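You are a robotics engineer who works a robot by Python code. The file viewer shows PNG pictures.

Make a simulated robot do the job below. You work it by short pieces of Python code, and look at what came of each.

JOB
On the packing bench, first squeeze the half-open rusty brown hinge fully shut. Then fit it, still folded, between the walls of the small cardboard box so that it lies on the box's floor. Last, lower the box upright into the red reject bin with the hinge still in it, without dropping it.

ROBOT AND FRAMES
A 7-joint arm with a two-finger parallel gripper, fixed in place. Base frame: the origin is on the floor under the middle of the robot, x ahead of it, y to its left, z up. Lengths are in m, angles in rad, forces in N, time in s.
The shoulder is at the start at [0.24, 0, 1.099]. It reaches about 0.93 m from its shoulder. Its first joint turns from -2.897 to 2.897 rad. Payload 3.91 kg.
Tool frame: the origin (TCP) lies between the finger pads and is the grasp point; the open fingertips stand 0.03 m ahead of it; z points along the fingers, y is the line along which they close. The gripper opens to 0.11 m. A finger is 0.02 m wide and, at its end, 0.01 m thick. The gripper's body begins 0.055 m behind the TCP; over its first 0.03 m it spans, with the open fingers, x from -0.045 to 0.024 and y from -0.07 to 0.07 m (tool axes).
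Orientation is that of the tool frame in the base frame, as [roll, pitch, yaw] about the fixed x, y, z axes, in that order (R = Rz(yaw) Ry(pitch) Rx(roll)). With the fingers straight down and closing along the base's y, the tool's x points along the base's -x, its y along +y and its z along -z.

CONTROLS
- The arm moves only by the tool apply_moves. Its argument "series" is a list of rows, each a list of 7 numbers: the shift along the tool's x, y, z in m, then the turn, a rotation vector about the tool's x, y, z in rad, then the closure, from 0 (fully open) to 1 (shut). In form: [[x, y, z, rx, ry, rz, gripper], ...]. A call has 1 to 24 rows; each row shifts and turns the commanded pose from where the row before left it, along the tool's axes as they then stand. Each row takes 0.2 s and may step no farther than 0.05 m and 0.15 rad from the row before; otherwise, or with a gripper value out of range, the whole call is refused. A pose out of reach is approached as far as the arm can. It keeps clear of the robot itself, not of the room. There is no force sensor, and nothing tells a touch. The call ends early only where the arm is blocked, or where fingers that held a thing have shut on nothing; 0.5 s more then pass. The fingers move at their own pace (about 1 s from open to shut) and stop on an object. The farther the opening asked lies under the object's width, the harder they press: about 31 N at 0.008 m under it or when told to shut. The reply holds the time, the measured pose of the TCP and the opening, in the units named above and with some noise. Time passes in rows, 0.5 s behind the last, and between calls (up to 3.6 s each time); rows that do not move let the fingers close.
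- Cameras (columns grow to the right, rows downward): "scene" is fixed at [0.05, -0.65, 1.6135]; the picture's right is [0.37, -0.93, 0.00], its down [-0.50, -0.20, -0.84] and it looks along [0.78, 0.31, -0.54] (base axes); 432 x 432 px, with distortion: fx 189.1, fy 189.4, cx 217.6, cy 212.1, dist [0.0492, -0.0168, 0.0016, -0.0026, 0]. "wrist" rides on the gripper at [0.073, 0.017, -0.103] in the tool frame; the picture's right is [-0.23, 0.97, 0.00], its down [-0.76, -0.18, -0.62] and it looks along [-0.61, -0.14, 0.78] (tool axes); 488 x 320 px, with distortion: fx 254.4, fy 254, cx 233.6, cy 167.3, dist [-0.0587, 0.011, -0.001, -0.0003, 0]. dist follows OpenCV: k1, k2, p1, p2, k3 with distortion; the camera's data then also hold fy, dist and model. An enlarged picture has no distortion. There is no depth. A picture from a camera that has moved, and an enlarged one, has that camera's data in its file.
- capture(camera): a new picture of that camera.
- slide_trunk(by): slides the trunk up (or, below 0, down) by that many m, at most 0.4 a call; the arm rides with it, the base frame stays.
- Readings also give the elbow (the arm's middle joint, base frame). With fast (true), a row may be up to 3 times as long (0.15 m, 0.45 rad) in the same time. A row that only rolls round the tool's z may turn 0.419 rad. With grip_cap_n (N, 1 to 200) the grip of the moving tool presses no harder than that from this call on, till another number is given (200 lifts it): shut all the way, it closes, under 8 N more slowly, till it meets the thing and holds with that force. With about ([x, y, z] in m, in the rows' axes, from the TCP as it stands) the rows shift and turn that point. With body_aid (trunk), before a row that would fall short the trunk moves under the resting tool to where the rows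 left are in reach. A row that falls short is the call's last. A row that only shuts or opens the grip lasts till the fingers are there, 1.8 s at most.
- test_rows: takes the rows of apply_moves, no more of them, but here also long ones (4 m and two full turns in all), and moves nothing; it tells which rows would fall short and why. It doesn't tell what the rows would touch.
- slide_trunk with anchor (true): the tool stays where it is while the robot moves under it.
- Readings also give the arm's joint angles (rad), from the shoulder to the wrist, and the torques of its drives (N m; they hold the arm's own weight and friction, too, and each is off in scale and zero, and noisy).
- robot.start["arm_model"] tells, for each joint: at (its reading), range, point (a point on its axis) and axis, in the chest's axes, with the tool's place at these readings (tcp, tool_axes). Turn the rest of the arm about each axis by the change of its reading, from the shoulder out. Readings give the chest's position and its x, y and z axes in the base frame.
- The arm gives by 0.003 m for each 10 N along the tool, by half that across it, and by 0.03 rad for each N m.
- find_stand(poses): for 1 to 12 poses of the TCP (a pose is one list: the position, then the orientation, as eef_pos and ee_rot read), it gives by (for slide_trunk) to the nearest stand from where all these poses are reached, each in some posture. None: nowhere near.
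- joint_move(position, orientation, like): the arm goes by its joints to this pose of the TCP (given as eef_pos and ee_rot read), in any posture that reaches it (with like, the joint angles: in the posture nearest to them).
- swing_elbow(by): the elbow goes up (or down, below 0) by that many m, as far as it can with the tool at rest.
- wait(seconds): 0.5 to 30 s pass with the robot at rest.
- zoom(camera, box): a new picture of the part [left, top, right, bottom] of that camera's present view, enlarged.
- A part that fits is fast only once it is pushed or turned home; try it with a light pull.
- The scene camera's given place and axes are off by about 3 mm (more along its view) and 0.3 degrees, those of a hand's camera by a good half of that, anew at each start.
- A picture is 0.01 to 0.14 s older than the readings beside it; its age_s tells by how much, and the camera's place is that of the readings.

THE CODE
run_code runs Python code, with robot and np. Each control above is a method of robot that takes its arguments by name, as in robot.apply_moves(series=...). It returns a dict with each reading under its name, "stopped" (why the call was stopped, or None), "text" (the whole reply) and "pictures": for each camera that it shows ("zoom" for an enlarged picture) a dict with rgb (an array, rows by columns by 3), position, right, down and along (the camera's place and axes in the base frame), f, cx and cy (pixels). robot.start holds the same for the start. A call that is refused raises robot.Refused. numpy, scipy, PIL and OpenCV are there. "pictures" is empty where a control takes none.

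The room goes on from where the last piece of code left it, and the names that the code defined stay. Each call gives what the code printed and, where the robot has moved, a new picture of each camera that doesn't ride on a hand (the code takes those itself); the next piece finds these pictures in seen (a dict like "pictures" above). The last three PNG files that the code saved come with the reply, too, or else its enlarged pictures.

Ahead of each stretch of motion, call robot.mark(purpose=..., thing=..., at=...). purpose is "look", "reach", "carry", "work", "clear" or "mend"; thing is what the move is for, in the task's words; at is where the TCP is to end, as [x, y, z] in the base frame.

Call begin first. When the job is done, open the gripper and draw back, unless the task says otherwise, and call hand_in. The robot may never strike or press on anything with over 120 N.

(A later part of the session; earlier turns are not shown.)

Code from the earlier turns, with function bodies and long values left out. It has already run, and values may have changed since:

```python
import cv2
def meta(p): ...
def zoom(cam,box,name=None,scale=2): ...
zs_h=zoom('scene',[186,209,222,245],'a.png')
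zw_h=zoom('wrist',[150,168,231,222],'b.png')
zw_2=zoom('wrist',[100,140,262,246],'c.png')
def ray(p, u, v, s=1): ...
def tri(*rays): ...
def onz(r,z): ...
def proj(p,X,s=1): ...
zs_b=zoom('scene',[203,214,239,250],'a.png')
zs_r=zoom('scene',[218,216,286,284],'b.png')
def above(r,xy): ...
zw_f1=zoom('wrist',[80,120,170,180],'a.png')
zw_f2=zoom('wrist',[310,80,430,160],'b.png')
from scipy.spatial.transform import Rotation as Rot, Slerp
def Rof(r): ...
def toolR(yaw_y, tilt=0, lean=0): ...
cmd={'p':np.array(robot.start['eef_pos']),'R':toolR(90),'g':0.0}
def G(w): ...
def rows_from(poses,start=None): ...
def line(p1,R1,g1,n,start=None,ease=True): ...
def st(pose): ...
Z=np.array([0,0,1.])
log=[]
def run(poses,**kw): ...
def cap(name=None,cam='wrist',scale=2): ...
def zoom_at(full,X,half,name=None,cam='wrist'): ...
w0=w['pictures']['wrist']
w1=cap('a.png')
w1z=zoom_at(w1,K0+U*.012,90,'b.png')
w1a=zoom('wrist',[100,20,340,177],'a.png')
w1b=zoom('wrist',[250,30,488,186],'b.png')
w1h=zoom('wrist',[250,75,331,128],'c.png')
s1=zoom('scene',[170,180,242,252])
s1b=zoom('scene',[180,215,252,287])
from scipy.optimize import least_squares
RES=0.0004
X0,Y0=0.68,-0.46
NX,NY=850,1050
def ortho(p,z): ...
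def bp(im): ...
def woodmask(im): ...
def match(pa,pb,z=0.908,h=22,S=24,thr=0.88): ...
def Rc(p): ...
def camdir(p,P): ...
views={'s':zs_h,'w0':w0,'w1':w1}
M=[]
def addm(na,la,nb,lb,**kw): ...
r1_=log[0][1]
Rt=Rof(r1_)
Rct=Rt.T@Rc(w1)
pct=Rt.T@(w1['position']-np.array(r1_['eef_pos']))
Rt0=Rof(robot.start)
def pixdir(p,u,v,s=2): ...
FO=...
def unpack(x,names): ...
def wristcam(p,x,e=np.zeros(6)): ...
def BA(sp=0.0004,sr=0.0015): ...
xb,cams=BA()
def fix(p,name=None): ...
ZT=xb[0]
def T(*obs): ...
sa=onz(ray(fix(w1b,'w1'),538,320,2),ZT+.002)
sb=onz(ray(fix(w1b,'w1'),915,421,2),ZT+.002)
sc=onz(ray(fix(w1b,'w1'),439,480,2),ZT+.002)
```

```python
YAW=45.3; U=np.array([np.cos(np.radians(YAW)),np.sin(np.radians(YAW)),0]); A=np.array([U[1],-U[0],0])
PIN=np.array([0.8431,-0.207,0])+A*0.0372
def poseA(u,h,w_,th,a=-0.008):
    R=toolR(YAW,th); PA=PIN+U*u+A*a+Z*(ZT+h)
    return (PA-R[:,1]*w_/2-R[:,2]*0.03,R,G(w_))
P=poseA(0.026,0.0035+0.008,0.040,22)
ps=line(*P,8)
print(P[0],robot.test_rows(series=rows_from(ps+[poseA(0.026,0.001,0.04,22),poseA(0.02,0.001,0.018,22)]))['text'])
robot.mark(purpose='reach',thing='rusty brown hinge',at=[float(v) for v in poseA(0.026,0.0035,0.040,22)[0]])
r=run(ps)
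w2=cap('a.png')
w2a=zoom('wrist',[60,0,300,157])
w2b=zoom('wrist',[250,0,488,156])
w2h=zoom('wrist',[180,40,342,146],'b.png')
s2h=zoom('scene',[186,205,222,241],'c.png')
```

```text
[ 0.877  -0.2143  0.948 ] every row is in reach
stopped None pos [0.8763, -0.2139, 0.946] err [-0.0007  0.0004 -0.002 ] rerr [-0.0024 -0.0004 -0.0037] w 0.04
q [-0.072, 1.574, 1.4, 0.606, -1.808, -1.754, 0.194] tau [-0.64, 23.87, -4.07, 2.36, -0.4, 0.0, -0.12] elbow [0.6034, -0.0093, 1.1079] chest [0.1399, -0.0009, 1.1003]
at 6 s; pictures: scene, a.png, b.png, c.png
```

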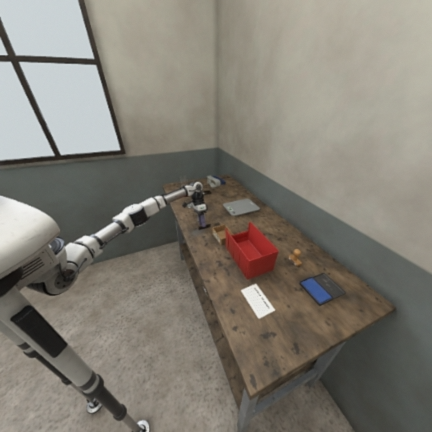

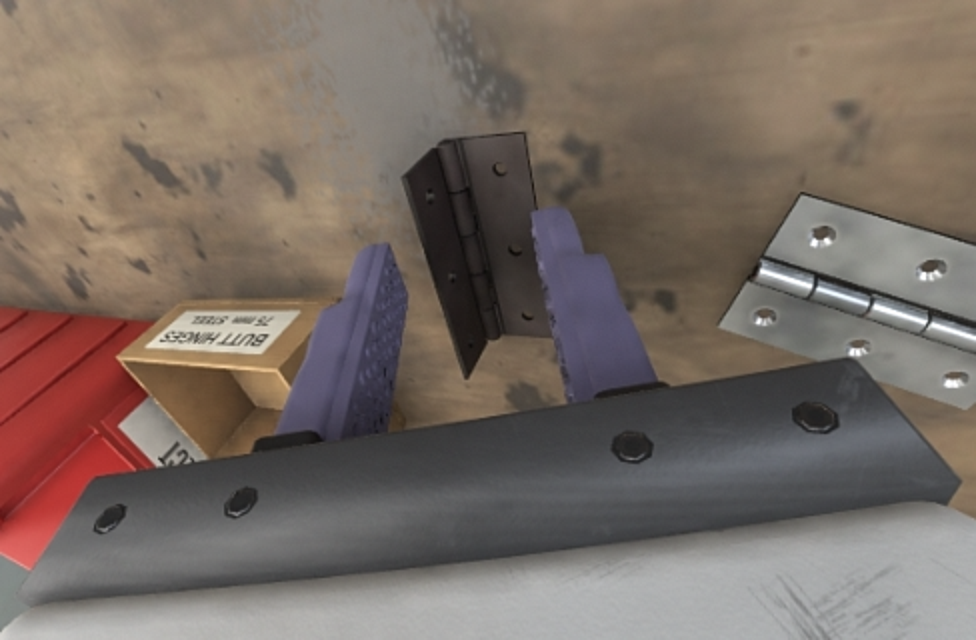

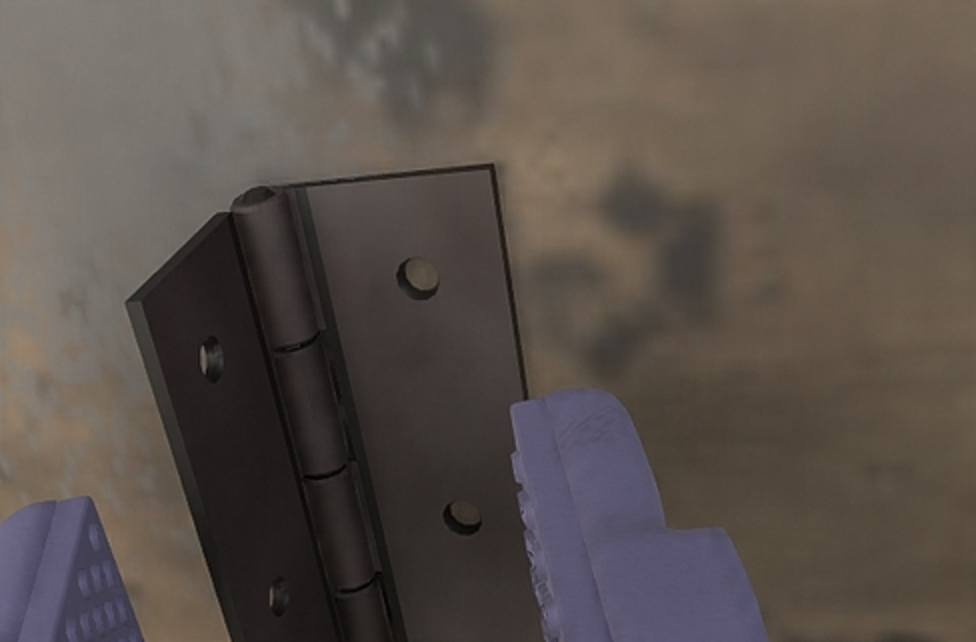

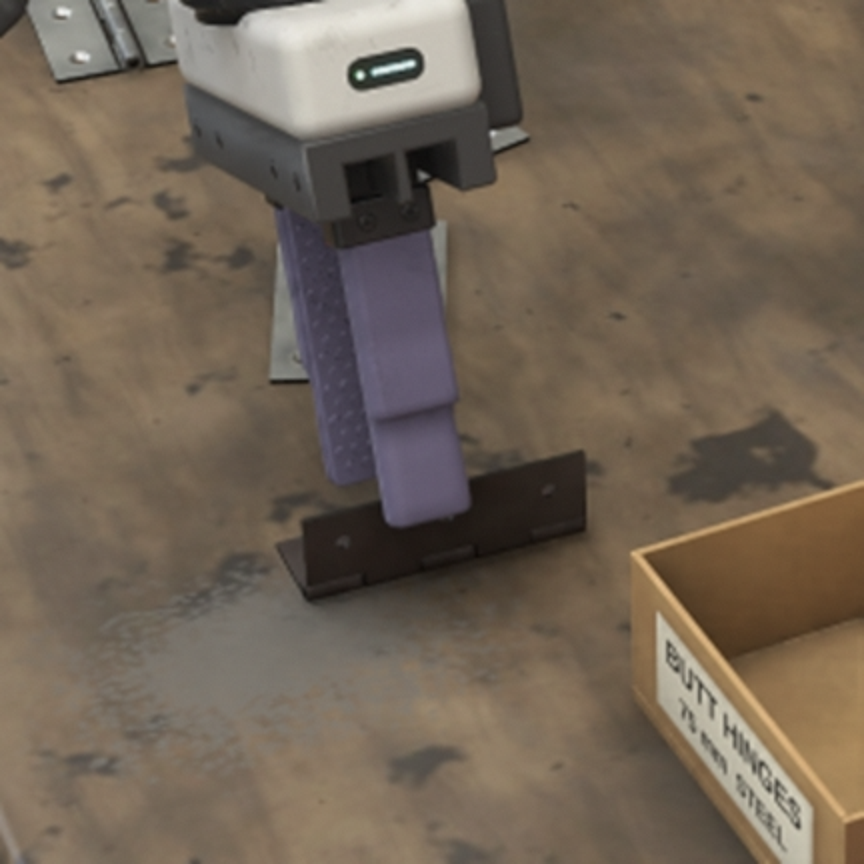

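```python
views['w2']=w2
addm('w2',[w2a,w2b],'w1',[w1a,w1b],z=0.901)
addm('w2',[w2a,w2b],'w0',[zw_2],z=0.901)
addm('w2',[w2a,w2b],'s',[s1],z=0.901)
FO+=[(pixdir(w2h,509,404),(1,1,.040)),(pixdir(w2h,90,495),(1,-1,.040))]
xb,cams=BA(0.0008,0.002)
def toolpose(name):
    o,R=cams[name]; Rt=R@(Rot.from_rotvec(xb[4:7]).as_matrix()@Rct).T; return o-Rt@(pct+xb[1:4]),Rt
ZT=xb[0]
def H(P): d=np.array(P)-PIN; return np.array([d@U,d@A,P[2]-ZT])*1000
pt,Rt=toolpose('w2'); print(pt,pt-cmd['p'],Rot.from_matrix(cmd['R'].T@Rt).as_rotvec())
print('A edge',H(pt+Rt@[0,.02,.03]),'B edge',H(pt+Rt@[0,-.02,.03]))
for n,o in {'top near outer':((zs_h,'s',304,426),(zw_h,'w0',495,208),(w1h,'w1',235,318),(w2h,'w2',125,303)),
 'top near inner':((zw_h,'w0',502,210),(w1h,'w1',257,317),(w2h,'w2',141,302)),
 'top far':((zs_h,'s',584,355),(zw_h,'w0',339,436),(w1z,'w1',415,540),(w2,'w2',467,379)),
 'flat near bottom':((zw_h,'w0',630,170),(w1h,'w1',654,143),(w2h,'w2',495,163)),
 'flat near top':((zs_h,'s',276,448),(zw_h,'w0',628,175),(w1h,'w1',652,152),(w2h,'w2',490,168)),
 'pin':((zw_h,'w0',522,132),(w1h,'w1',347,180),(w2h,'w2',258,196)),
 'A corner':((s2h,'s',334,485),(w2h,'w2',510,405))}.items():
    x,e=T(*o); print(n,H(x),np.array(e)*1000)
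sa=onz(ray(fix(w1b,'w1'),538,320,2),ZT+.0016);sb=onz(ray(fix(w1b,'w1'),915,421,2),ZT+.0016);print(np.linalg.norm(sa-sb))
```

```text
w2 w1 21 [-0.0016  0.0003  0.    ]
w2 w1 3 [-0.002   0.0003  0.    ]
w2 w1 1 [-0.0021  0.0003  0.    ]
w2 w1 11 [-0.0023  0.0004  0.    ]
w2 w0 23 [ 0.0003 -0.0015  0.    ]
w2 w0 4 [-0.0001 -0.0018  0.    ]
w2 s 14 [0.0093 0.0041 0.    ]
z 0.9003122962506842 0.0009025818294734209 rms 0.9024205300503032
wrist [-0.0002  0.0003  0.0012 -0.0018  0.0022  0.0003] [0.0004 0.0002 0.0006 0.0012 0.0014 0.0014]
scene [ 0.0012  0.0017 -0.0054 -0.0022  0.0037  0.0016]
finger [-0.0004  0.0003 -0.0001]
[[ 0.0001 -0.0001  0.0003  0.0019 -0.0007  0.0009]
 [ 0.001  -0.0002 -0.      0.      0.0003 -0.0018]
 [-0.0013  0.0002 -0.0001  0.0002  0.0015  0.0008]]
[ 0.8761 -0.2145  0.9481] [-0.0009 -0.0003  0.0001] [-0.0021 -0.0023 -0.0025]
A edge [25.246  -8.3958 12.4751] B edge [-11.8719  -8.2974  27.3832]
top near outer [ -2.4414 -36.3286  26.3221] [0.2103 0.1918 0.0892 0.2099]
top near inner [ -0.8376 -36.4093  26.2607] [0.1352 0.1753 0.1843]
top far [-2.2208 38.1342 26.1716] [0.0833 0.161  0.1696 0.1703]
flat near bottom [ 23.9942 -36.451    0.2573] [0.158  0.0962 0.0653]
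flat near top [ 23.8433 -36.1623   1.167 ] [0.19   0.208  0.1471 0.1976]
pin [  0.2899 -36.34     2.5968] [0.0937 0.1995 0.1376]
A corner [ 26.3445 -18.82    13.0544] [0.3896 0.3896]
0.07426454174146242
at 6 s; pictures: none, as the robot has not moved
```

```python
ZT=0.9002; PIN=PIN+U*0.0003+A*0.0008
ps=[poseA(0.0262,0.008,0.040,22,-0.0088),poseA(0.026,0.0045,0.040,22,-0.0088),poseA(0.025,0.003,0.040,22,-0.0088)]
for wd,u_,h_ in zip(np.linspace(0.040,0.018,8)[1:],[0.0235,0.022,0.021,0.0205,0.0205,0.0205,0.0205],[0.0026,0.0024,0.0022,0.002,0.0018,0.0016,0.0015]):
    ps.append(poseA(u_,h_,wd,22,-0.0088))
robot.mark(purpose='work',thing='rusty brown hinge',at=[float(v) for v in ps[-1][0]])
r=run(ps)
w3=cap('a.png')
w3a=zoom('wrist',[60,0,300,157]); w3b=zoom('wrist',[250,0,488,156])
w3h=zoom('wrist',[170,40,332,146],'b.png')
s3h=zoom('scene',[186,205,222,241],'c.png')
```

```text
stopped None pos [0.8778, -0.214, 0.9352] err [-0.0027 -0.0033  0.0023] rerr [ 0.0056 -0.0022  0.0025] w 0.0177
q [-0.054, 1.555, 1.396, 0.564, -1.796, -1.751, 0.232] tau [-1.38, 19.75, -2.31, 0.73, 0.6, 0.16, 0.04] elbow [0.6043, -0.0152, 1.099] chest [0.1389, -0.0004, 1.0996]
at 8 s; pictures: scene, a.png, b.png, c.png
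```

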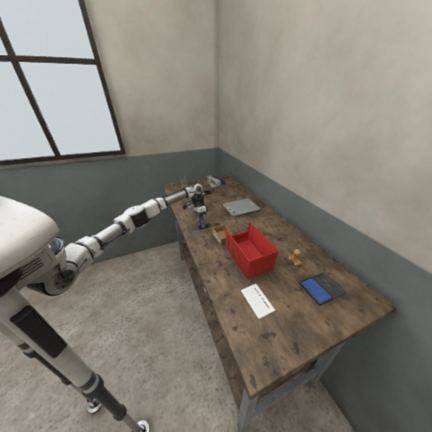

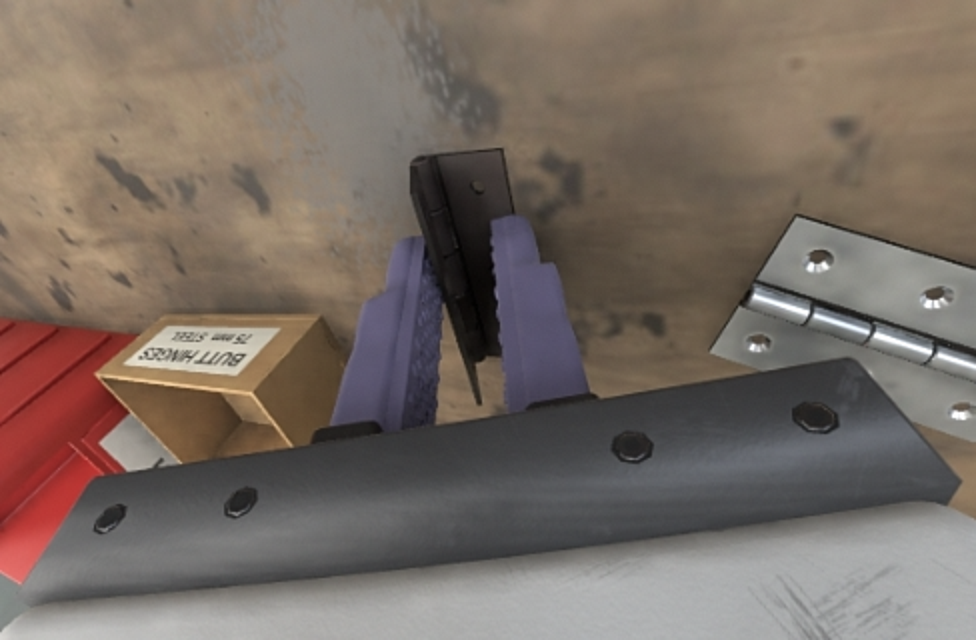

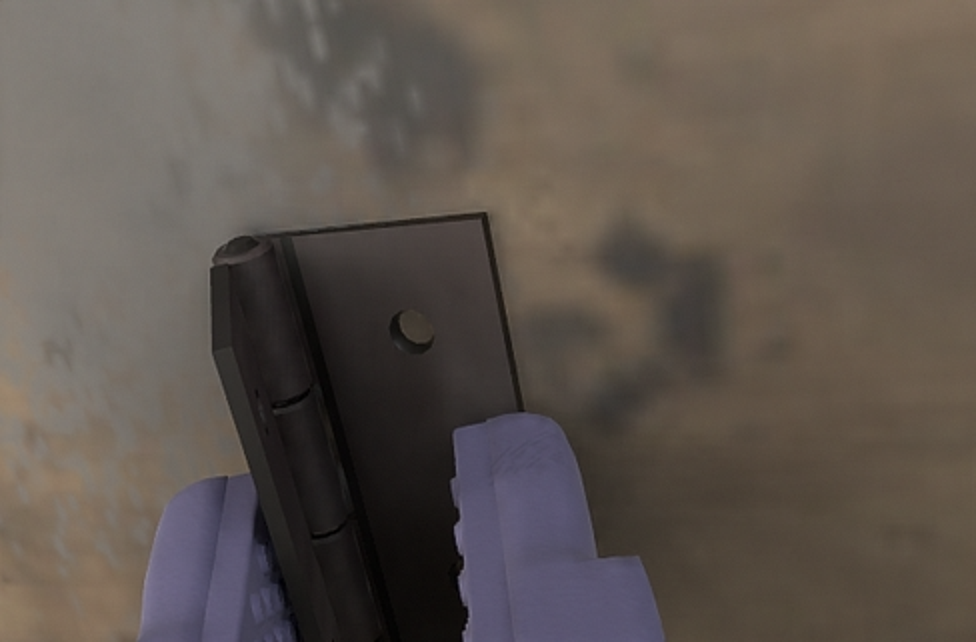

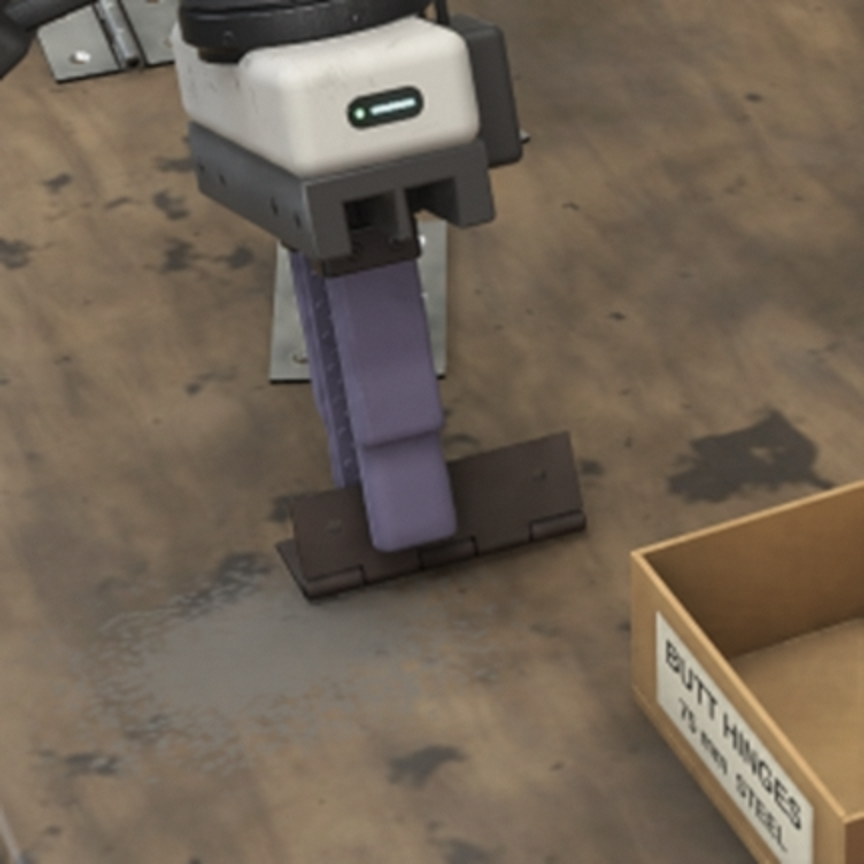

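```python
REF=[fix(w1a,'w1'),fix(w1b,'w1'),fix(w2a,'w2'),fix(w2b,'w2'),fix(zw_2,'w0')]
def locate(name,full,pics,z=None):
    z=z or xb[0]; e=np.zeros(6)
    for it in range(2):
        cams[name]=wristcam(full,xb,e); D=[];P=[]
        for pa in pics:
            for pb in REF:
                for da,db,Pa,dd in match(fix(pa,name),pb,z=z,thr=0.85): D.append(da);P.append(Pa+dd)
        D=np.array(D);P=np.array(P)
        def res(e):
            o,R=wristcam(full,xb,e); d=D@R.T
            return np.r_[((o[:2]+d[:,:2]*((z-o[2])/d[:,2:3])-P[:,:2])/0.0003).ravel(),e[:3]/0.001,e[3:]/0.0025]
        s=least_squares(res,e,loss='soft_l1',x_scale=1e-3); e=s.x
    cams[name]=wristcam(full,xb,e); print('n',len(D),'e',e,'rms',np.sqrt(np.mean(s.fun**2)))
    pt,Rt=toolpose(name); print('tool-cmd',pt-cmd['p'],Rot.from_matrix(cmd['R'].T@Rt).as_rotvec())
    return pt,Rt
pt,Rt=locate('w3',w3,[w3a,w3b])
print('A edge',H(pt+Rt@[0,.009,.03]),'B edge',H(pt+Rt@[0,-.009,.03]))
print('cmd A',H(cmd['p']+cmd['R']@[0,.009,.03]),'B',H(cmd['p']+cmd['R']@[0,-.009,.03]))
for n,o in {'top near outer':((s3h,'s',289,498),(w3h,'w3',213,353)),'top far':((s3h,'s',568,432),(w3,'w3',477,405)),
 'flat near top':((s3h,'s',276,544),(w3h,'w3',482,218))}.items():
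    x,e=T(*o); print(n,H(x),np.array(e)*1000)
print('pin',H(onz(ray(fix(w3h,'w3'),242,246,2),ZT+.0026)))
```

```text
n 73 e [-0.0009 -0.0016  0.0007 -0.001  -0.0005  0.0004] rms 0.505690029617586
tool-cmd [-0.0021 -0.0024  0.0023] [ 0.006  -0.0004  0.0039]
A edge [17.0639 -8.5586  3.7987] B edge [ 0.4155 -8.6286 10.6417]
cmd A [20.5 -8.8  1.5] B [ 3.8107 -8.8     8.2429]
top near outer [  8.9428 -37.0909  25.6254] [0.1599 0.1599]
top far [ 8.1337 37.1587 25.0173] [0.1194 0.1194]
flat near top [ 23.537  -36.9919   1.049 ] [0.007 0.007]
pin [  0.0865 -37.0952   2.6   ]
at 8 s; pictures: none, as the robot has not moved
```

```python
ps=[poseA(0.0205,0.0017,0.014,22,-0.0088),poseA(0.0205,0.0018,0.014,22,-0.0088)]
robot.mark(purpose='work',thing='rusty brown hinge',at=[float(v) for v in ps[-1][0]])
r=run(ps)
def look(name):
    f=cap(); a=zoom('wrist',[60,0,300,157]); b=zoom('wrist',[250,0,488,156])
    h=zoom('wrist',[130,60,370,217],'b.png'); s=zoom('scene',[186,205,222,241],'c.png')
    pt,Rt=locate(name,f,[a,b]); hw=(1-cmd['g'])*0.055
    print('A edge',H(pt+Rt@[0,hw,.03]),'B edge',H(pt+Rt@[0,-hw,.03]))
    return f,h,s
w4,w4h,s4h=look('w4')
```

```text
stopped None pos [0.8785, -0.2118, 0.9341] err [-0.0033 -0.0024  0.0017] rerr [ 0.0006 -0.0043  0.0054] w 0.014
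q [-0.056, 1.555, 1.396, 0.562, -1.792, -1.747, 0.237] tau [-1.61, 21.02, -2.41, 0.72, 0.44, 0.15, 0.03] elbow [0.6018, -0.0154, 1.0978] chest [0.1389, -0.0005, 1.0995]
n 103 e [-0.0003  0.0001  0.0003 -0.0001  0.0016 -0.0011] rms 0.6527232515445147
tool-cmd [-0.002  -0.0021  0.0021] [ 0.0027 -0.004   0.0068]
A edge [17.5073 -8.5856  3.9123] B edge [ 4.5412 -8.6809  9.1917]
at 9 s; pictures: scene, b.png, c.png
```

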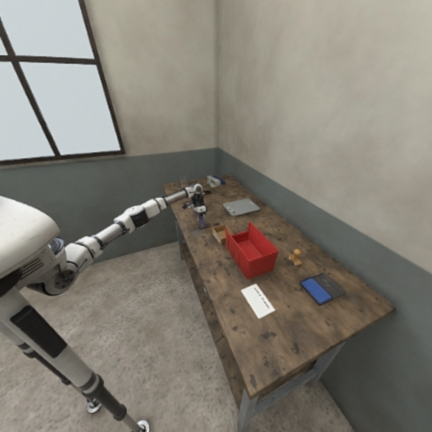

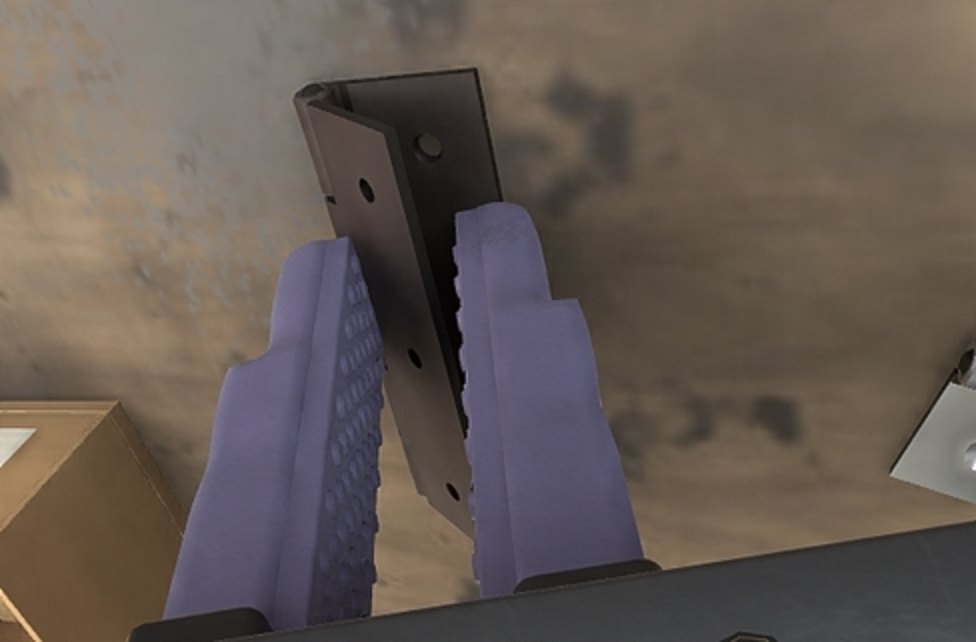

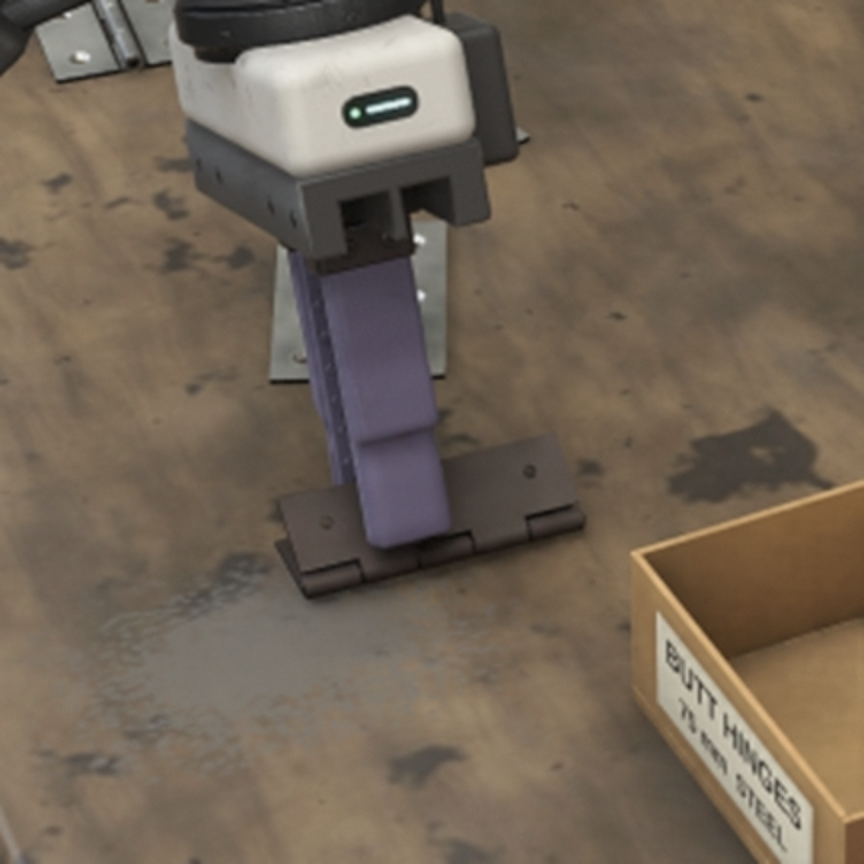

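```python
x,e=T((s4h,'s',279,497),(w4h,'w4',385,134)); print('edge',H(x),e)
def poseB(u,h,w_,th,a=-0.0088):
    R=toolR(YAW,th); PB=PIN+U*u+A*a+Z*(ZT+h)
    return (PB+R[:,1]*w_/2-R[:,2]*0.03,R,G(w_))
ps=[poseB(0.0045,0.0110,0.020,20),poseB(0.0058,0.0112,0.020,16),poseB(0.0068,0.0110,0.020,12),poseB(0.0080,0.0098,0.020,9),
    poseB(0.0094,0.0080,0.020,7),poseB(0.0103,0.0060,0.020,6),poseB(0.0108,0.0040,0.020,6),poseB(0.011,0.0018,0.020,6)]
robot.mark(purpose='work',thing='rusty brown hinge',at=[float(v) for v in ps[-1][0]])
r=run(ps)
w5,w5h,s5h=look('w5')
w5k=zoom('wrist',[170,65,270,131],'a.png')
```

```text
edge [ 19.1012 -36.8505  18.7841] [0.0002779251295801737, 0.00027792512958032606]
stopped None pos [0.8802, -0.2097, 0.9334] err [-0.0008  0.0005  0.0026] rerr [ 0.0029 -0.0019  0.0006] w 0.0201
q [-0.138, 1.597, 1.508, 0.853, -1.658, -1.641, 0.058] tau [0.07, 18.58, -3.96, 0.9, 0.05, 0.03, 0.0] elbow [0.5999, 0.0129, 1.1142] chest [0.1393, 0.0, 1.1023]
n 42 e [-0.0015 -0.0001  0.0007 -0.0004  0.0011 -0.0013] rms 1.5728645065437568
tool-cmd [-0.0005 -0.001   0.0033] [ 0.004  -0.0022  0.0017]
A edge [29.6972 -8.3231  3.0303] B edge [ 9.8154 -8.3571  5.2011]
at 10 s; pictures: scene, b.png, c.png, a.png
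```

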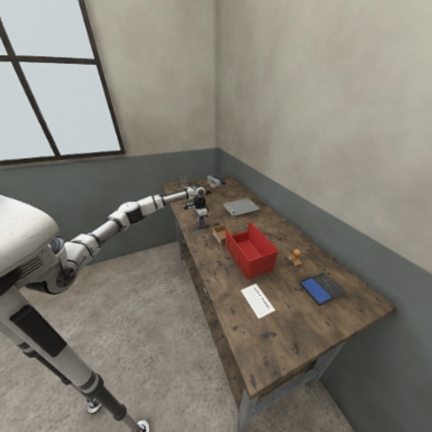

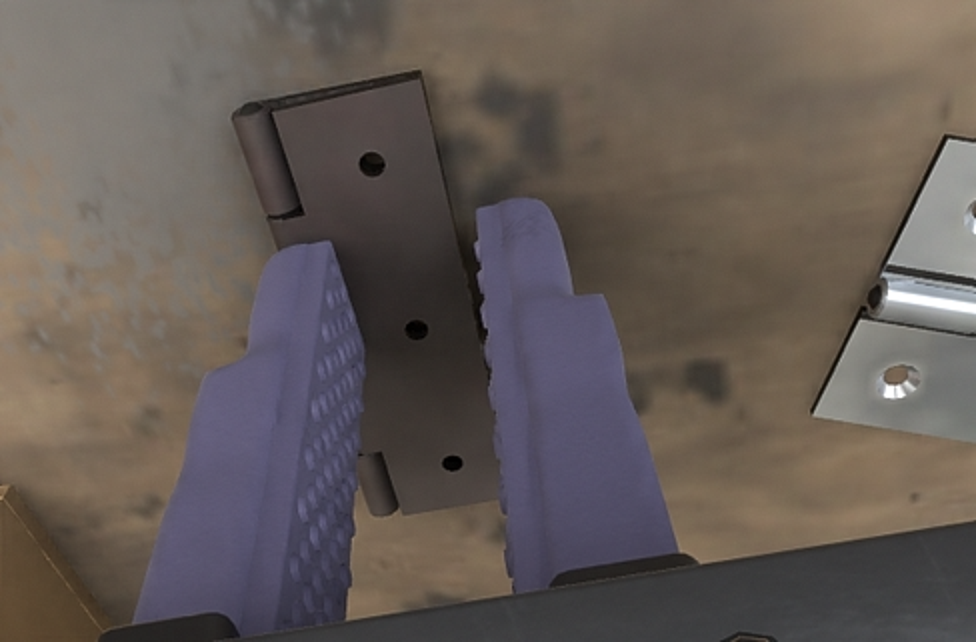

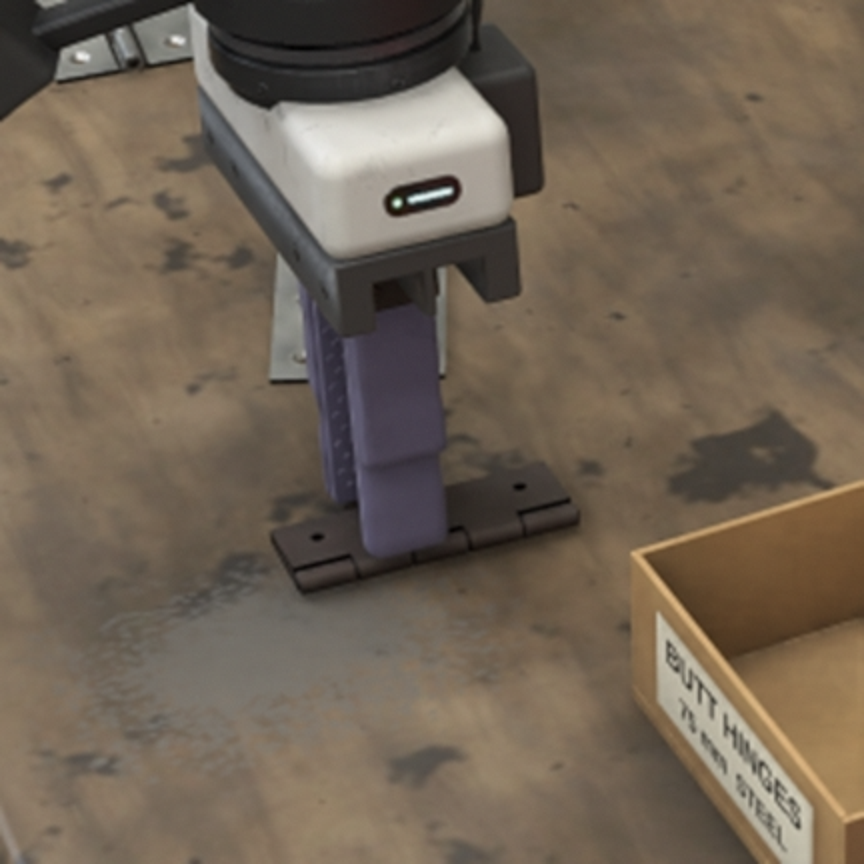

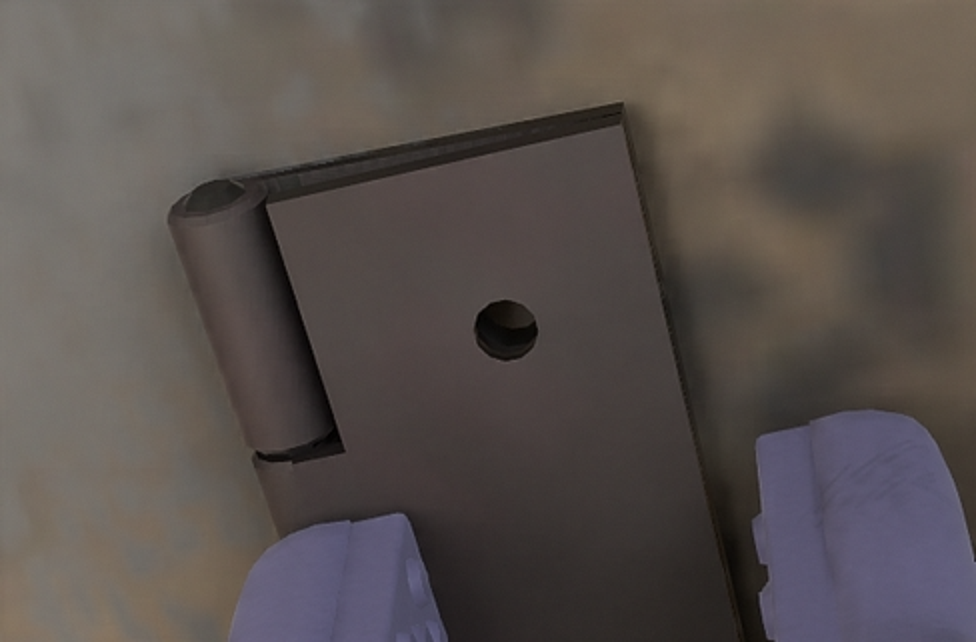

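```python
k=fix(w5k,'w5')
fb=onz(ray(k,623,101,2),ZT); ft=above(ray(k,623,125,2),fb); print('free edge bottom/top',H(fb),H(ft))
pn=onz(ray(k,213,198,2),ZT+.0026); print('pin',H(pn))
def ona(r_,a):
    o,d=r_; return o+d*((a/1000-(o-PIN)@A)/(d@A))
print('top near knuckle',H(ona(ray(k,268,205,2),H(onz(ray(k,262,173,2),ZT))[1])),'top free',H(ona(ray(k,623,125,2),H(fb)[1])))
k2=fix(w5h,'w5')
print('holes',[H(onz(ray(k2,u,v,2),ZT+.0047)) for u,v in [(372,164),(416,329),(452,463)]])
S=lambda p:fix(p,'s')
print('box')
bt1,e=T((zs_b,'s',224,339),(zw_h,'w0',33,342),(w1a,'w1',475,584));print(bt1,e)
bt0,e=T((zs_b,'s',439,607),(w2,'w2',116,356),(w3,'w3',94,373));print(bt0,e)
bt2,e=T((zs_b,'s',515,248),(zw_2,'w0',266,462));print(bt2,e)
print(np.linalg.norm(bt1-bt0),np.linalg.norm(bt2-bt1),np.degrees(np.arctan2(*(bt1-bt0)[1::-1])),np.degrees(np.arctan2(*(bt2-bt1)[1::-1])))
BOX=(bt0+bt2)/2; print(BOX,H(BOX))
print('bin')
r0=onz(ray(S(zs_r),370,808,2),ZT); q0=above(ray(S(zs_r),398,574,2),r0); print(r0,q0)
print(T((zs_r,'s',398,570),(w1,'w1',8,385)))
print(T((zs_r,'s',94,163),(w1,'w1',213,446)))
for zt in (1.015,1.02):
    Q=[onz(ray(S(zs_r),u,v,2),zt) for u,v in [(395,575),(773,444),(413,76),(90,162)]]
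    c=np.mean(Q,0);print([H(q) for q in Q],c,np.hypot(c[0]-.2393,c[1]))
print('floor corner',H(onz(ray(S(zs_r),385,308,2),ZT+.003)))
print('front wall top',H(above(ray(S(zs_r),383,190,2),onz(ray(S(zs_r),391,82,2),1.017))))
```

```text
free edge bottom/top [ 26.7382 -37.563    0.    ] [ 27.049  -37.3929   3.3023]
pin [  3.1438 -37.5857   2.6   ]
top near knuckle [  7.0906 -37.5624   5.393 ] top free [ 27.1422 -37.563    3.8032]
holes [array([ 18.0655, -27.8145,   4.7   ]), array([17.8033, -0.6332,  4.7   ]), array([17.584 , 26.7625,  4.7   ])]
box
[ 0.8397 -0.2992  0.9442] [0.0001299764939197627, 0.00022539780221361418, 0.00011418937088190094]
[ 0.7672 -0.3814  0.9448] [0.0004952789928877755, 0.0002728654716267523, 0.00027639679679061855]
[ 0.8997 -0.351   0.9442] [5.35369132634021e-06, 5.353691326208323e-06]
0.10962341983703665 0.07928508498833177 48.63003977527732 -40.801598557388004
[ 0.8335 -0.3662  0.9445] [-120.2222   67.1343   44.2892]
bin
[ 0.6078 -0.5662  0.9002] [ 0.6077 -0.5654  1.0168]
(array([ 0.6031, -0.5661,  1.024 ]), [0.0004239006982983096, 0.00042390069829852865])
(array([ 0.7754, -0.4028,  1.0228]), [0.005492907311932135, 0.0054929073119317304])
[array([-419.2407,   46.6419,  114.8   ]), array([-419.5049,  197.892 ,  114.8   ]), array([-183.0311,  199.1437,  114.8   ]), array([-182.5141,   48.9651,  114.8   ])] [ 0.7461 -0.5341  1.015 ] 0.7363096493280332
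[array([-423.0493,   43.8002,  119.8   ]), array([-423.3113,  193.7752,  119.8   ]), array([-188.8311,  195.0163,  119.8   ]), array([-188.3185,   46.1038,  119.8   ])] [ 0.7402 -0.5351  1.02  ] 0.7329924306404578
floor corner [-198.7247  187.4321    3.    ]
front wall top [-186.3506  188.1145   59.6844]
at 10 s; pictures: none, as the robot has not moved
```

```python
def poseC(u,a,h,w_,th=0,yaw=44.8,lean=0):
    R=toolR(yaw,th,lean); P=PIN+U*u+A*a+Z*(ZT+h)
    return (P-R[:,2]*0.03,R,G(w_))
ps=[poseB(0.011,0.0065,0.020,5),poseC(.0195,-.007,.009,.04,3.5,45.2),poseC(.017,-.005,.010,.04,2,45),poseC(.015,-.003,.010,.04,.7),poseC(.014,-.0015,.009,.04),
    poseC(.0138,-.001,.007,.04),poseC(.0138,-.001,.0035,.04),poseC(.0138,-.001,.0006,.04)]
robot.mark(purpose='reach',thing='folded rusty brown hinge',at=[float(v) for v in ps[-1][0]])
r=run(ps)
w6,w6h,s6h=look('w6')
w6k=zoom('wrist',[185,45,285,111],'a.png')
```

```text
stopped None pos [0.8789, -0.2238, 0.9303] err [-0.0004 -0.0008 -0.0005] rerr [-0.0026  0.     -0.0013] w 0.0403
q [-0.122, 1.632, 1.574, 0.918, -1.618, -1.604, -0.01] tau [-0.46, 21.71, -5.65, 0.58, 0.0, 0.09, -0.06] elbow [0.6025, 0.0107, 1.1198] chest [0.1406, 0.0009, 1.1002]
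n 26 e [ 0.0013 -0.0007  0.0008 -0.0014  0.0017 -0.0019] rms 1.1252635321869586
tool-cmd [-0.0008 -0.0011  0.0002] [-0.0009 -0.0006 -0.0001]
A edge [32.4978 -0.5951  0.7821] B edge [-7.5007 -0.9387  0.7442]
at 12 s; pictures: scene, b.png, c.png, a.png
```

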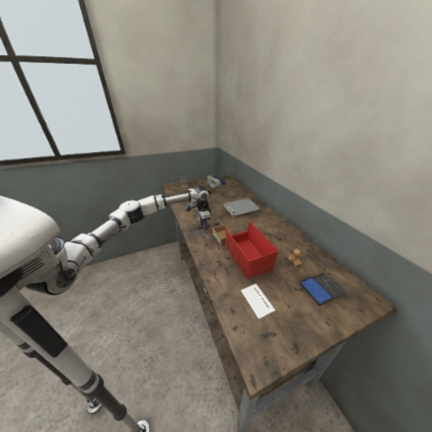

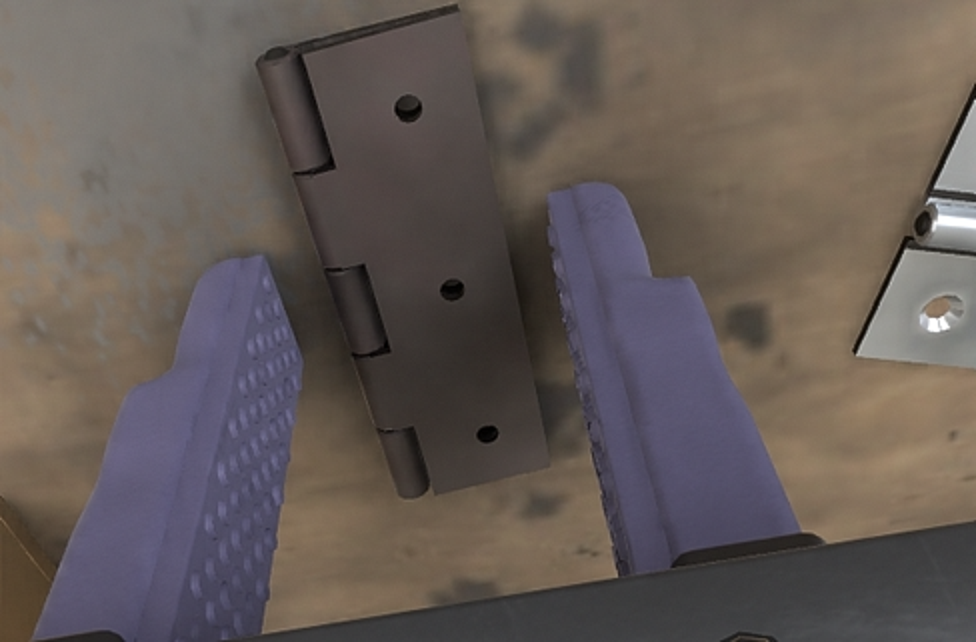

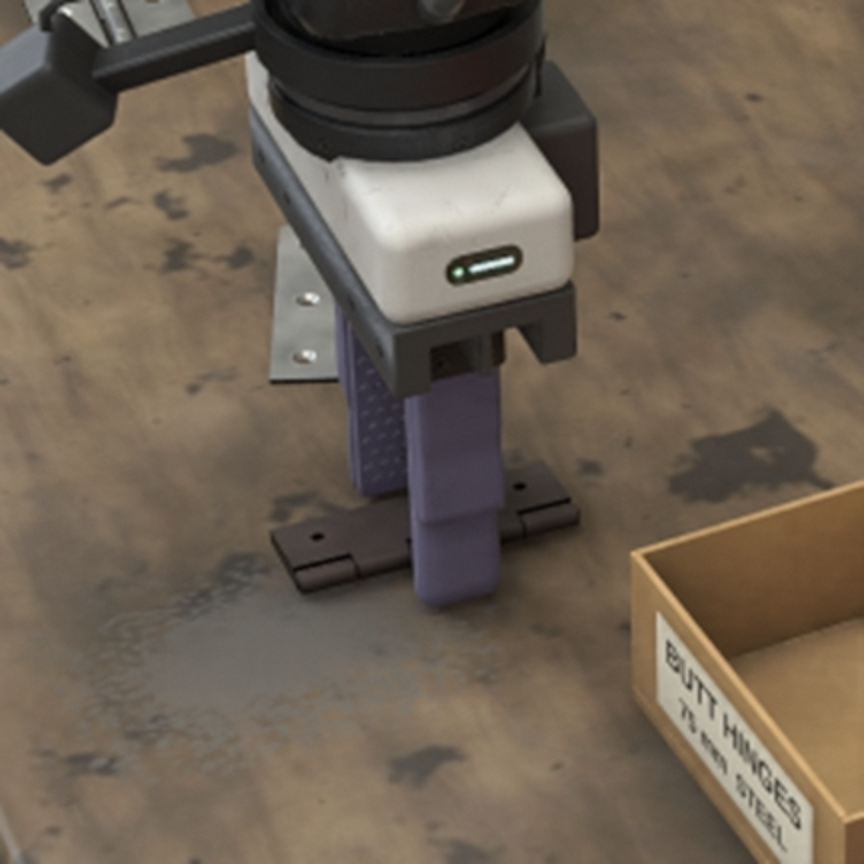

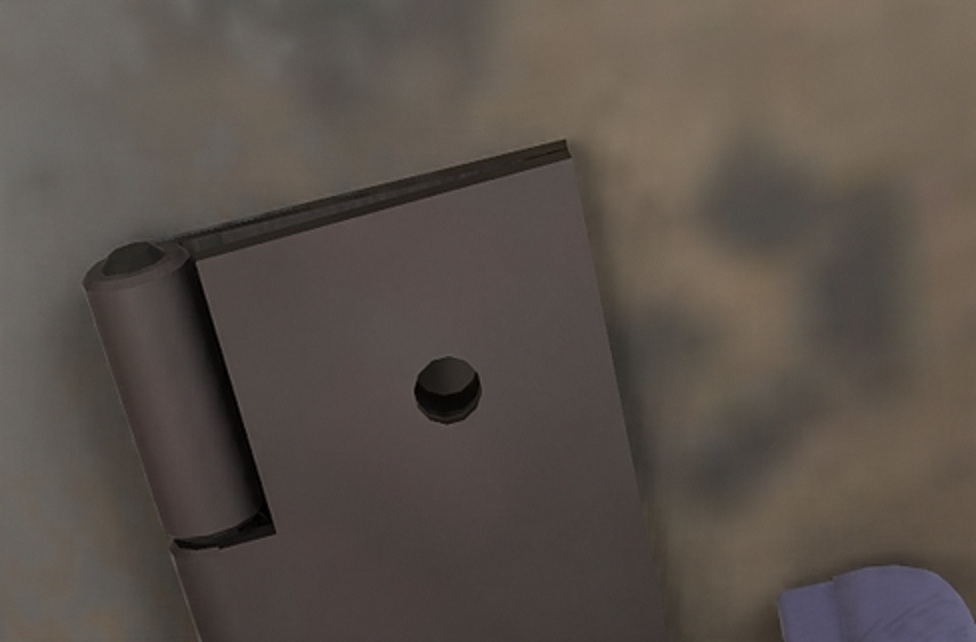

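```python
def bez(P,t):
    P=[np.array(p,float) for p in P]
    while len(P)>1: P=[(1-t)*a+t*b for a,b in zip(P,P[1:])]
    return P[0]
ss=lambda t:(lambda t:3*t*t-2*t**3)(np.clip(t,0,1))
BU,BA_=-0.1202,0.0671; BY=-41.1
carry=[]
for i in range(1,17):
    t=i/16; te=0.5*t+0.5*ss(t)
    u_,a_,h_=bez([(.0138,-.001,.0006),(.0138,-.001,.095),(BU+.02,BA_-.01,.10),(BU,BA_,.062)],te)
    ty=np.clip((t-.1)/.88,0,1); ty=.6*ty+.4*ss(ty)
    carry.append(poseC(u_,a_,h_,0,0,44.8+(BY-44.8)*ty))
rows=np.array(rows_from(carry)); print(np.linalg.norm(rows[:,:3],axis=1).max(),np.linalg.norm(rows[:,3:6],axis=1).max())
t=robot.test_rows(series=rows_from(carry+[poseC(BU,BA_,.002,0,0,BY)]))['text'];print(t)
if 'every row' in t:
    robot.mark(purpose='reach',thing='folded rusty brown hinge',at=[float(v) for v in cmd['p']])
    r=run([(cmd['p'],cmd['R'],1.0)],grip_cap_n=15)
    if 0.021<r['gripper_width']<0.029:
        robot.mark(purpose='carry',thing='folded hinge into the small cardboard box',at=[float(v) for v in poseC(BU,BA_,.0025,0,0,BY)[0]])
        r=run(carry)
    w7=cap('a.png'); w7h=zoom('wrist',[130,50,370,207],'b.png'); s7=zoom('scene',[195,200,249,254],'c.png')
```

```text
0.01673730510474952 0.1276432637549154
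every row is in reach
stopped None pos [0.8789, -0.2238, 0.9302] err [-0.0004 -0.0008 -0.0006] rerr [-0.0026  0.     -0.0013] w 0.0258
q [-0.124, 1.63, 1.574, 0.92, -1.618, -1.604, -0.01] tau [-0.22, 22.37, -5.65, 0.45, -0.06, 0.0, -0.08] elbow [0.6025, 0.0107, 1.1198] chest [0.1406, 0.0009, 1.1002]
stopped None pos [0.8336, -0.3668, 0.9925] err [ 0.0001 -0.0006  0.0003] rerr [ 0.0006 -0.002  -0.0005] w 0.0258
q [0.222, 1.703, 1.525, 0.66, -1.618, -1.703, 1.401] tau [-0.79, 23.58, -4.0, 0.9, 0.02, 0.06, -0.12] elbow [0.5816, -0.1136, 1.1473] chest [0.1395, -0.0008, 1.0998]
at 17 s; pictures: scene, a.png, b.png, c.png
```

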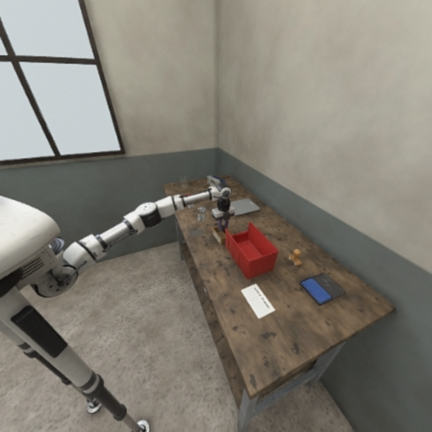

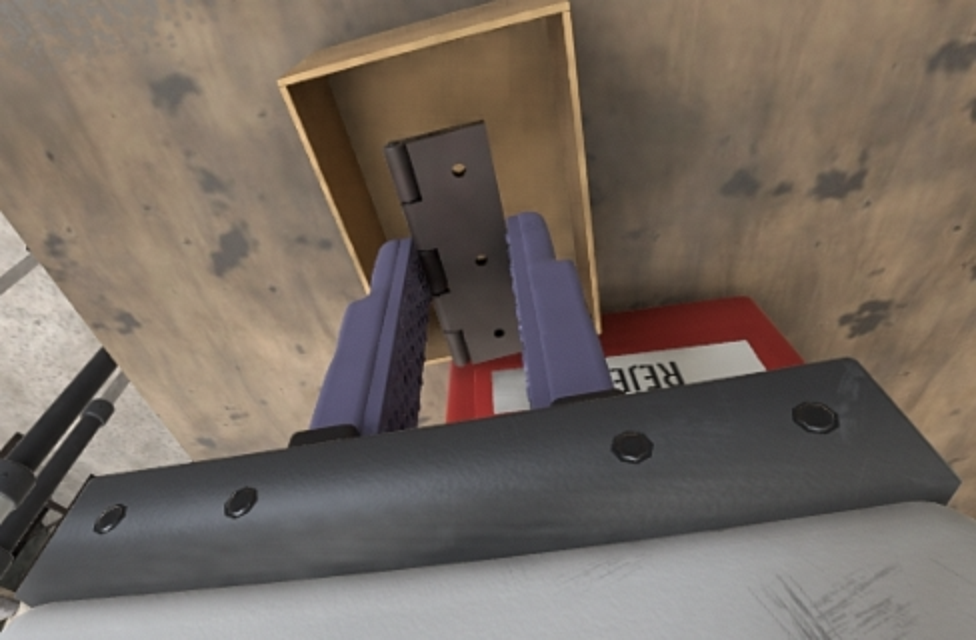

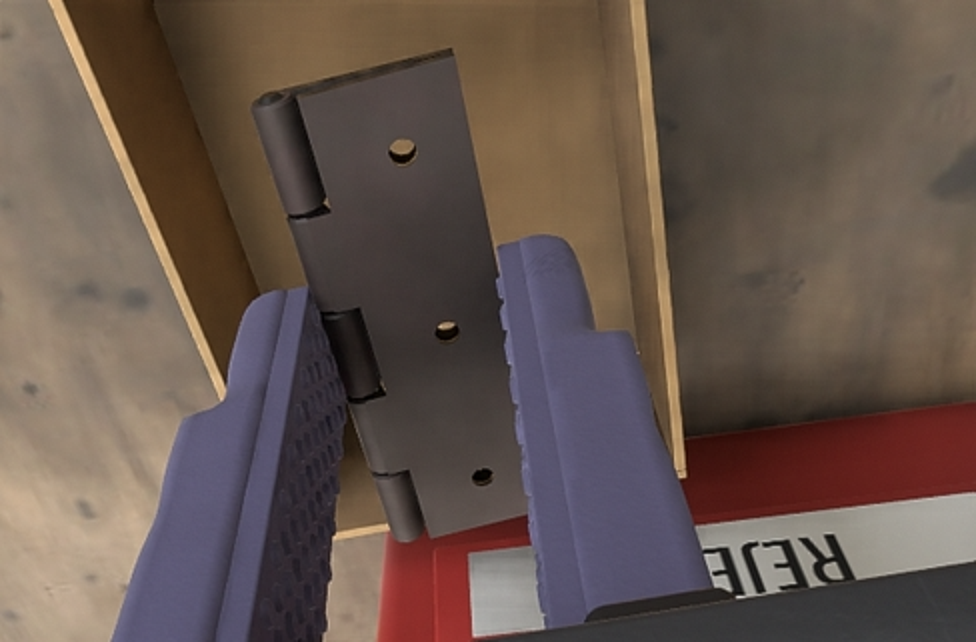

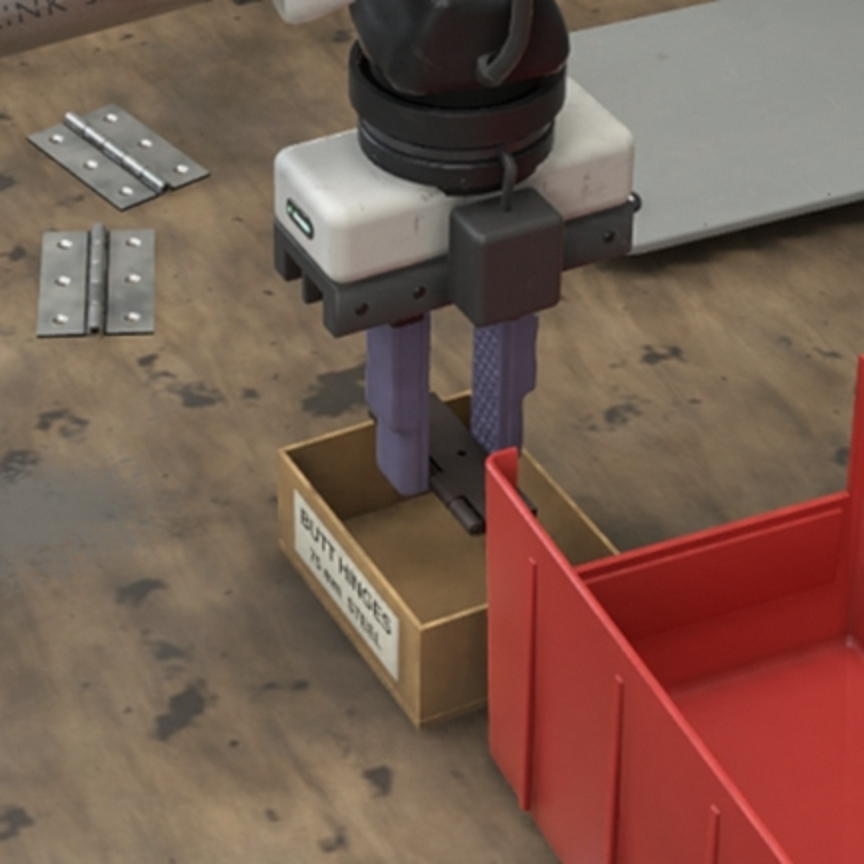

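```python
w7a=zoom('wrist',[0,0,240,157])
pt,Rt=locate('w7',w7,[w7a])
for n,o in {'bt1':((zs_b,'s',224,339),(w7,'w7',278,81)),'bt2':((zs_b,'s',515,248),(w7,'w7',570,2))}.items():
    x,e=T(*o);print(n,H(x),np.array(e)*1000)
print('bt3',H(onz(ray(fix(w7h,'w7'),687,477,2),ZT+.044)),H(bt0),H(bt1),H(bt2))
ic=onz(ray(S(zs_b),513,256,2),ZT+.044); print('floor',H(ic),H(above(ray(S(zs_b),510,385,2),ic)))
print('bin front bottom',H(onz(ray(fix(w7,'w7'),750,296,2),ZT)),H(onz(ray(fix(w7,'w7'),603,316,2),ZT)))
for a_ in (.12,.115,.11,.105):
  for u_ in (-.30,-.285):
    P=poseC(u_,a_,.028,0,0,-44.7); wz=P[0]-P[1][:,2]*.205
    print(u_,a_,np.hypot(wz[0]-.2395,wz[1]),robot.test_rows(series=rows_from([poseC(-.2,.1,.10,0,0,-44.7),P]))['text'])
```

```text
n 83 e [ 0.0005  0.0014  0.0001 -0.0025 -0.001  -0.0018] rms 0.4396130913020702
tool-cmd [-0.0006 -0.0006  0.0006] [-0.0007 -0.0039  0.0016]
bt1 [-68.613   23.9941  44.3422] [0.1462 0.1462]
bt2 [-63.3535 103.3325  44.4551] [0.0874 0.0874]
bt3 [-173.1252  110.3802   44.    ] [-177.6358   30.7673   44.5705] [-68.199   24.3997  43.9995] [-62.8086 103.5013  44.0079]
floor [-65.5761 101.6652  44.    ] [-65.5999 101.7141   4.0069]
bin front bottom [-199.2412  188.9414    0.    ] [-199.3697  119.9319    0.    ]
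-0.3 0.12 0.732979548994463 would fall short: row 1, 2 (row 1: the arm is stretched; short by 0.012 m and 0.0 rad; no clear posture reaches the last pose from here; it does with the tool turned by [0.0, -0.524, 0.0] rad about the base axes; with body_aid the robot looks for a place from which the rows are in reach)
-0.285 0.12 0.7326772999007596 would fall short: row 1, 2 (row 1: the arm is stretched; short by 0.012 m and 0.0 rad; no clear posture reaches the last pose from here; it does with the tool turned by [0.0, -0.524, 0.0] rad about the base axes; with body_aid the robot looks for a place from which the rows are in reach)
-0.3 0.115 0.7279818724288478 would fall short: row 1, 2 (row 1: the arm is stretched; short by 0.012 m and 0.0 rad; no clear posture reaches the last pose from here; it does with the tool turned by [0.0, -0.524, 0.0] rad about the base axes; with body_aid the robot looks for a place from which the rows are in reach)
-0.285 0.115 0.727677547496659 would fall short: row 1, 2 (row 1: the arm is stretched; short by 0.012 m and 0.0 rad; no clear posture reaches the last pose from here; it does with the tool turned by [0.0, -0.524, 0.0] rad about the base axes; with body_aid the robot looks for a place from which the rows are in reach)
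-0.3 0.11 0.7229842279924895 would fall short: row 1 (row 1: the arm is stretched; short by 0.012 m and 0.0 rad; another posture of the arm reaches the last pose; with body_aid the robot looks for a place from which the rows are in reach)
-0.285 0.11 0.7226777985185634 would fall short: row 1 (row 1: the arm is stretched; short by 0.012 m and 0.0 rad; another posture of the arm reaches the last pose; with body_aid the robot looks for a place from which the rows are in reach)
-0.3 0.105 0.7179866163563084 would fall short: row 1 (row 1: the arm is stretched; short by 0.012 m and 0.0 rad; another posture of the arm reaches the last pose; with body_aid the robot looks for a place from which the rows are in reach)
-0.285 0.105 0.7176780530380751 would fall short: row 1 (row 1: the arm is stretched; short by 0.012 m and 0.0 rad; another posture of the arm reaches the last pose; with body_aid the robot looks for a place from which the rows are in reach)
at 17 s; pictures: scene, 082_zoom.png
```

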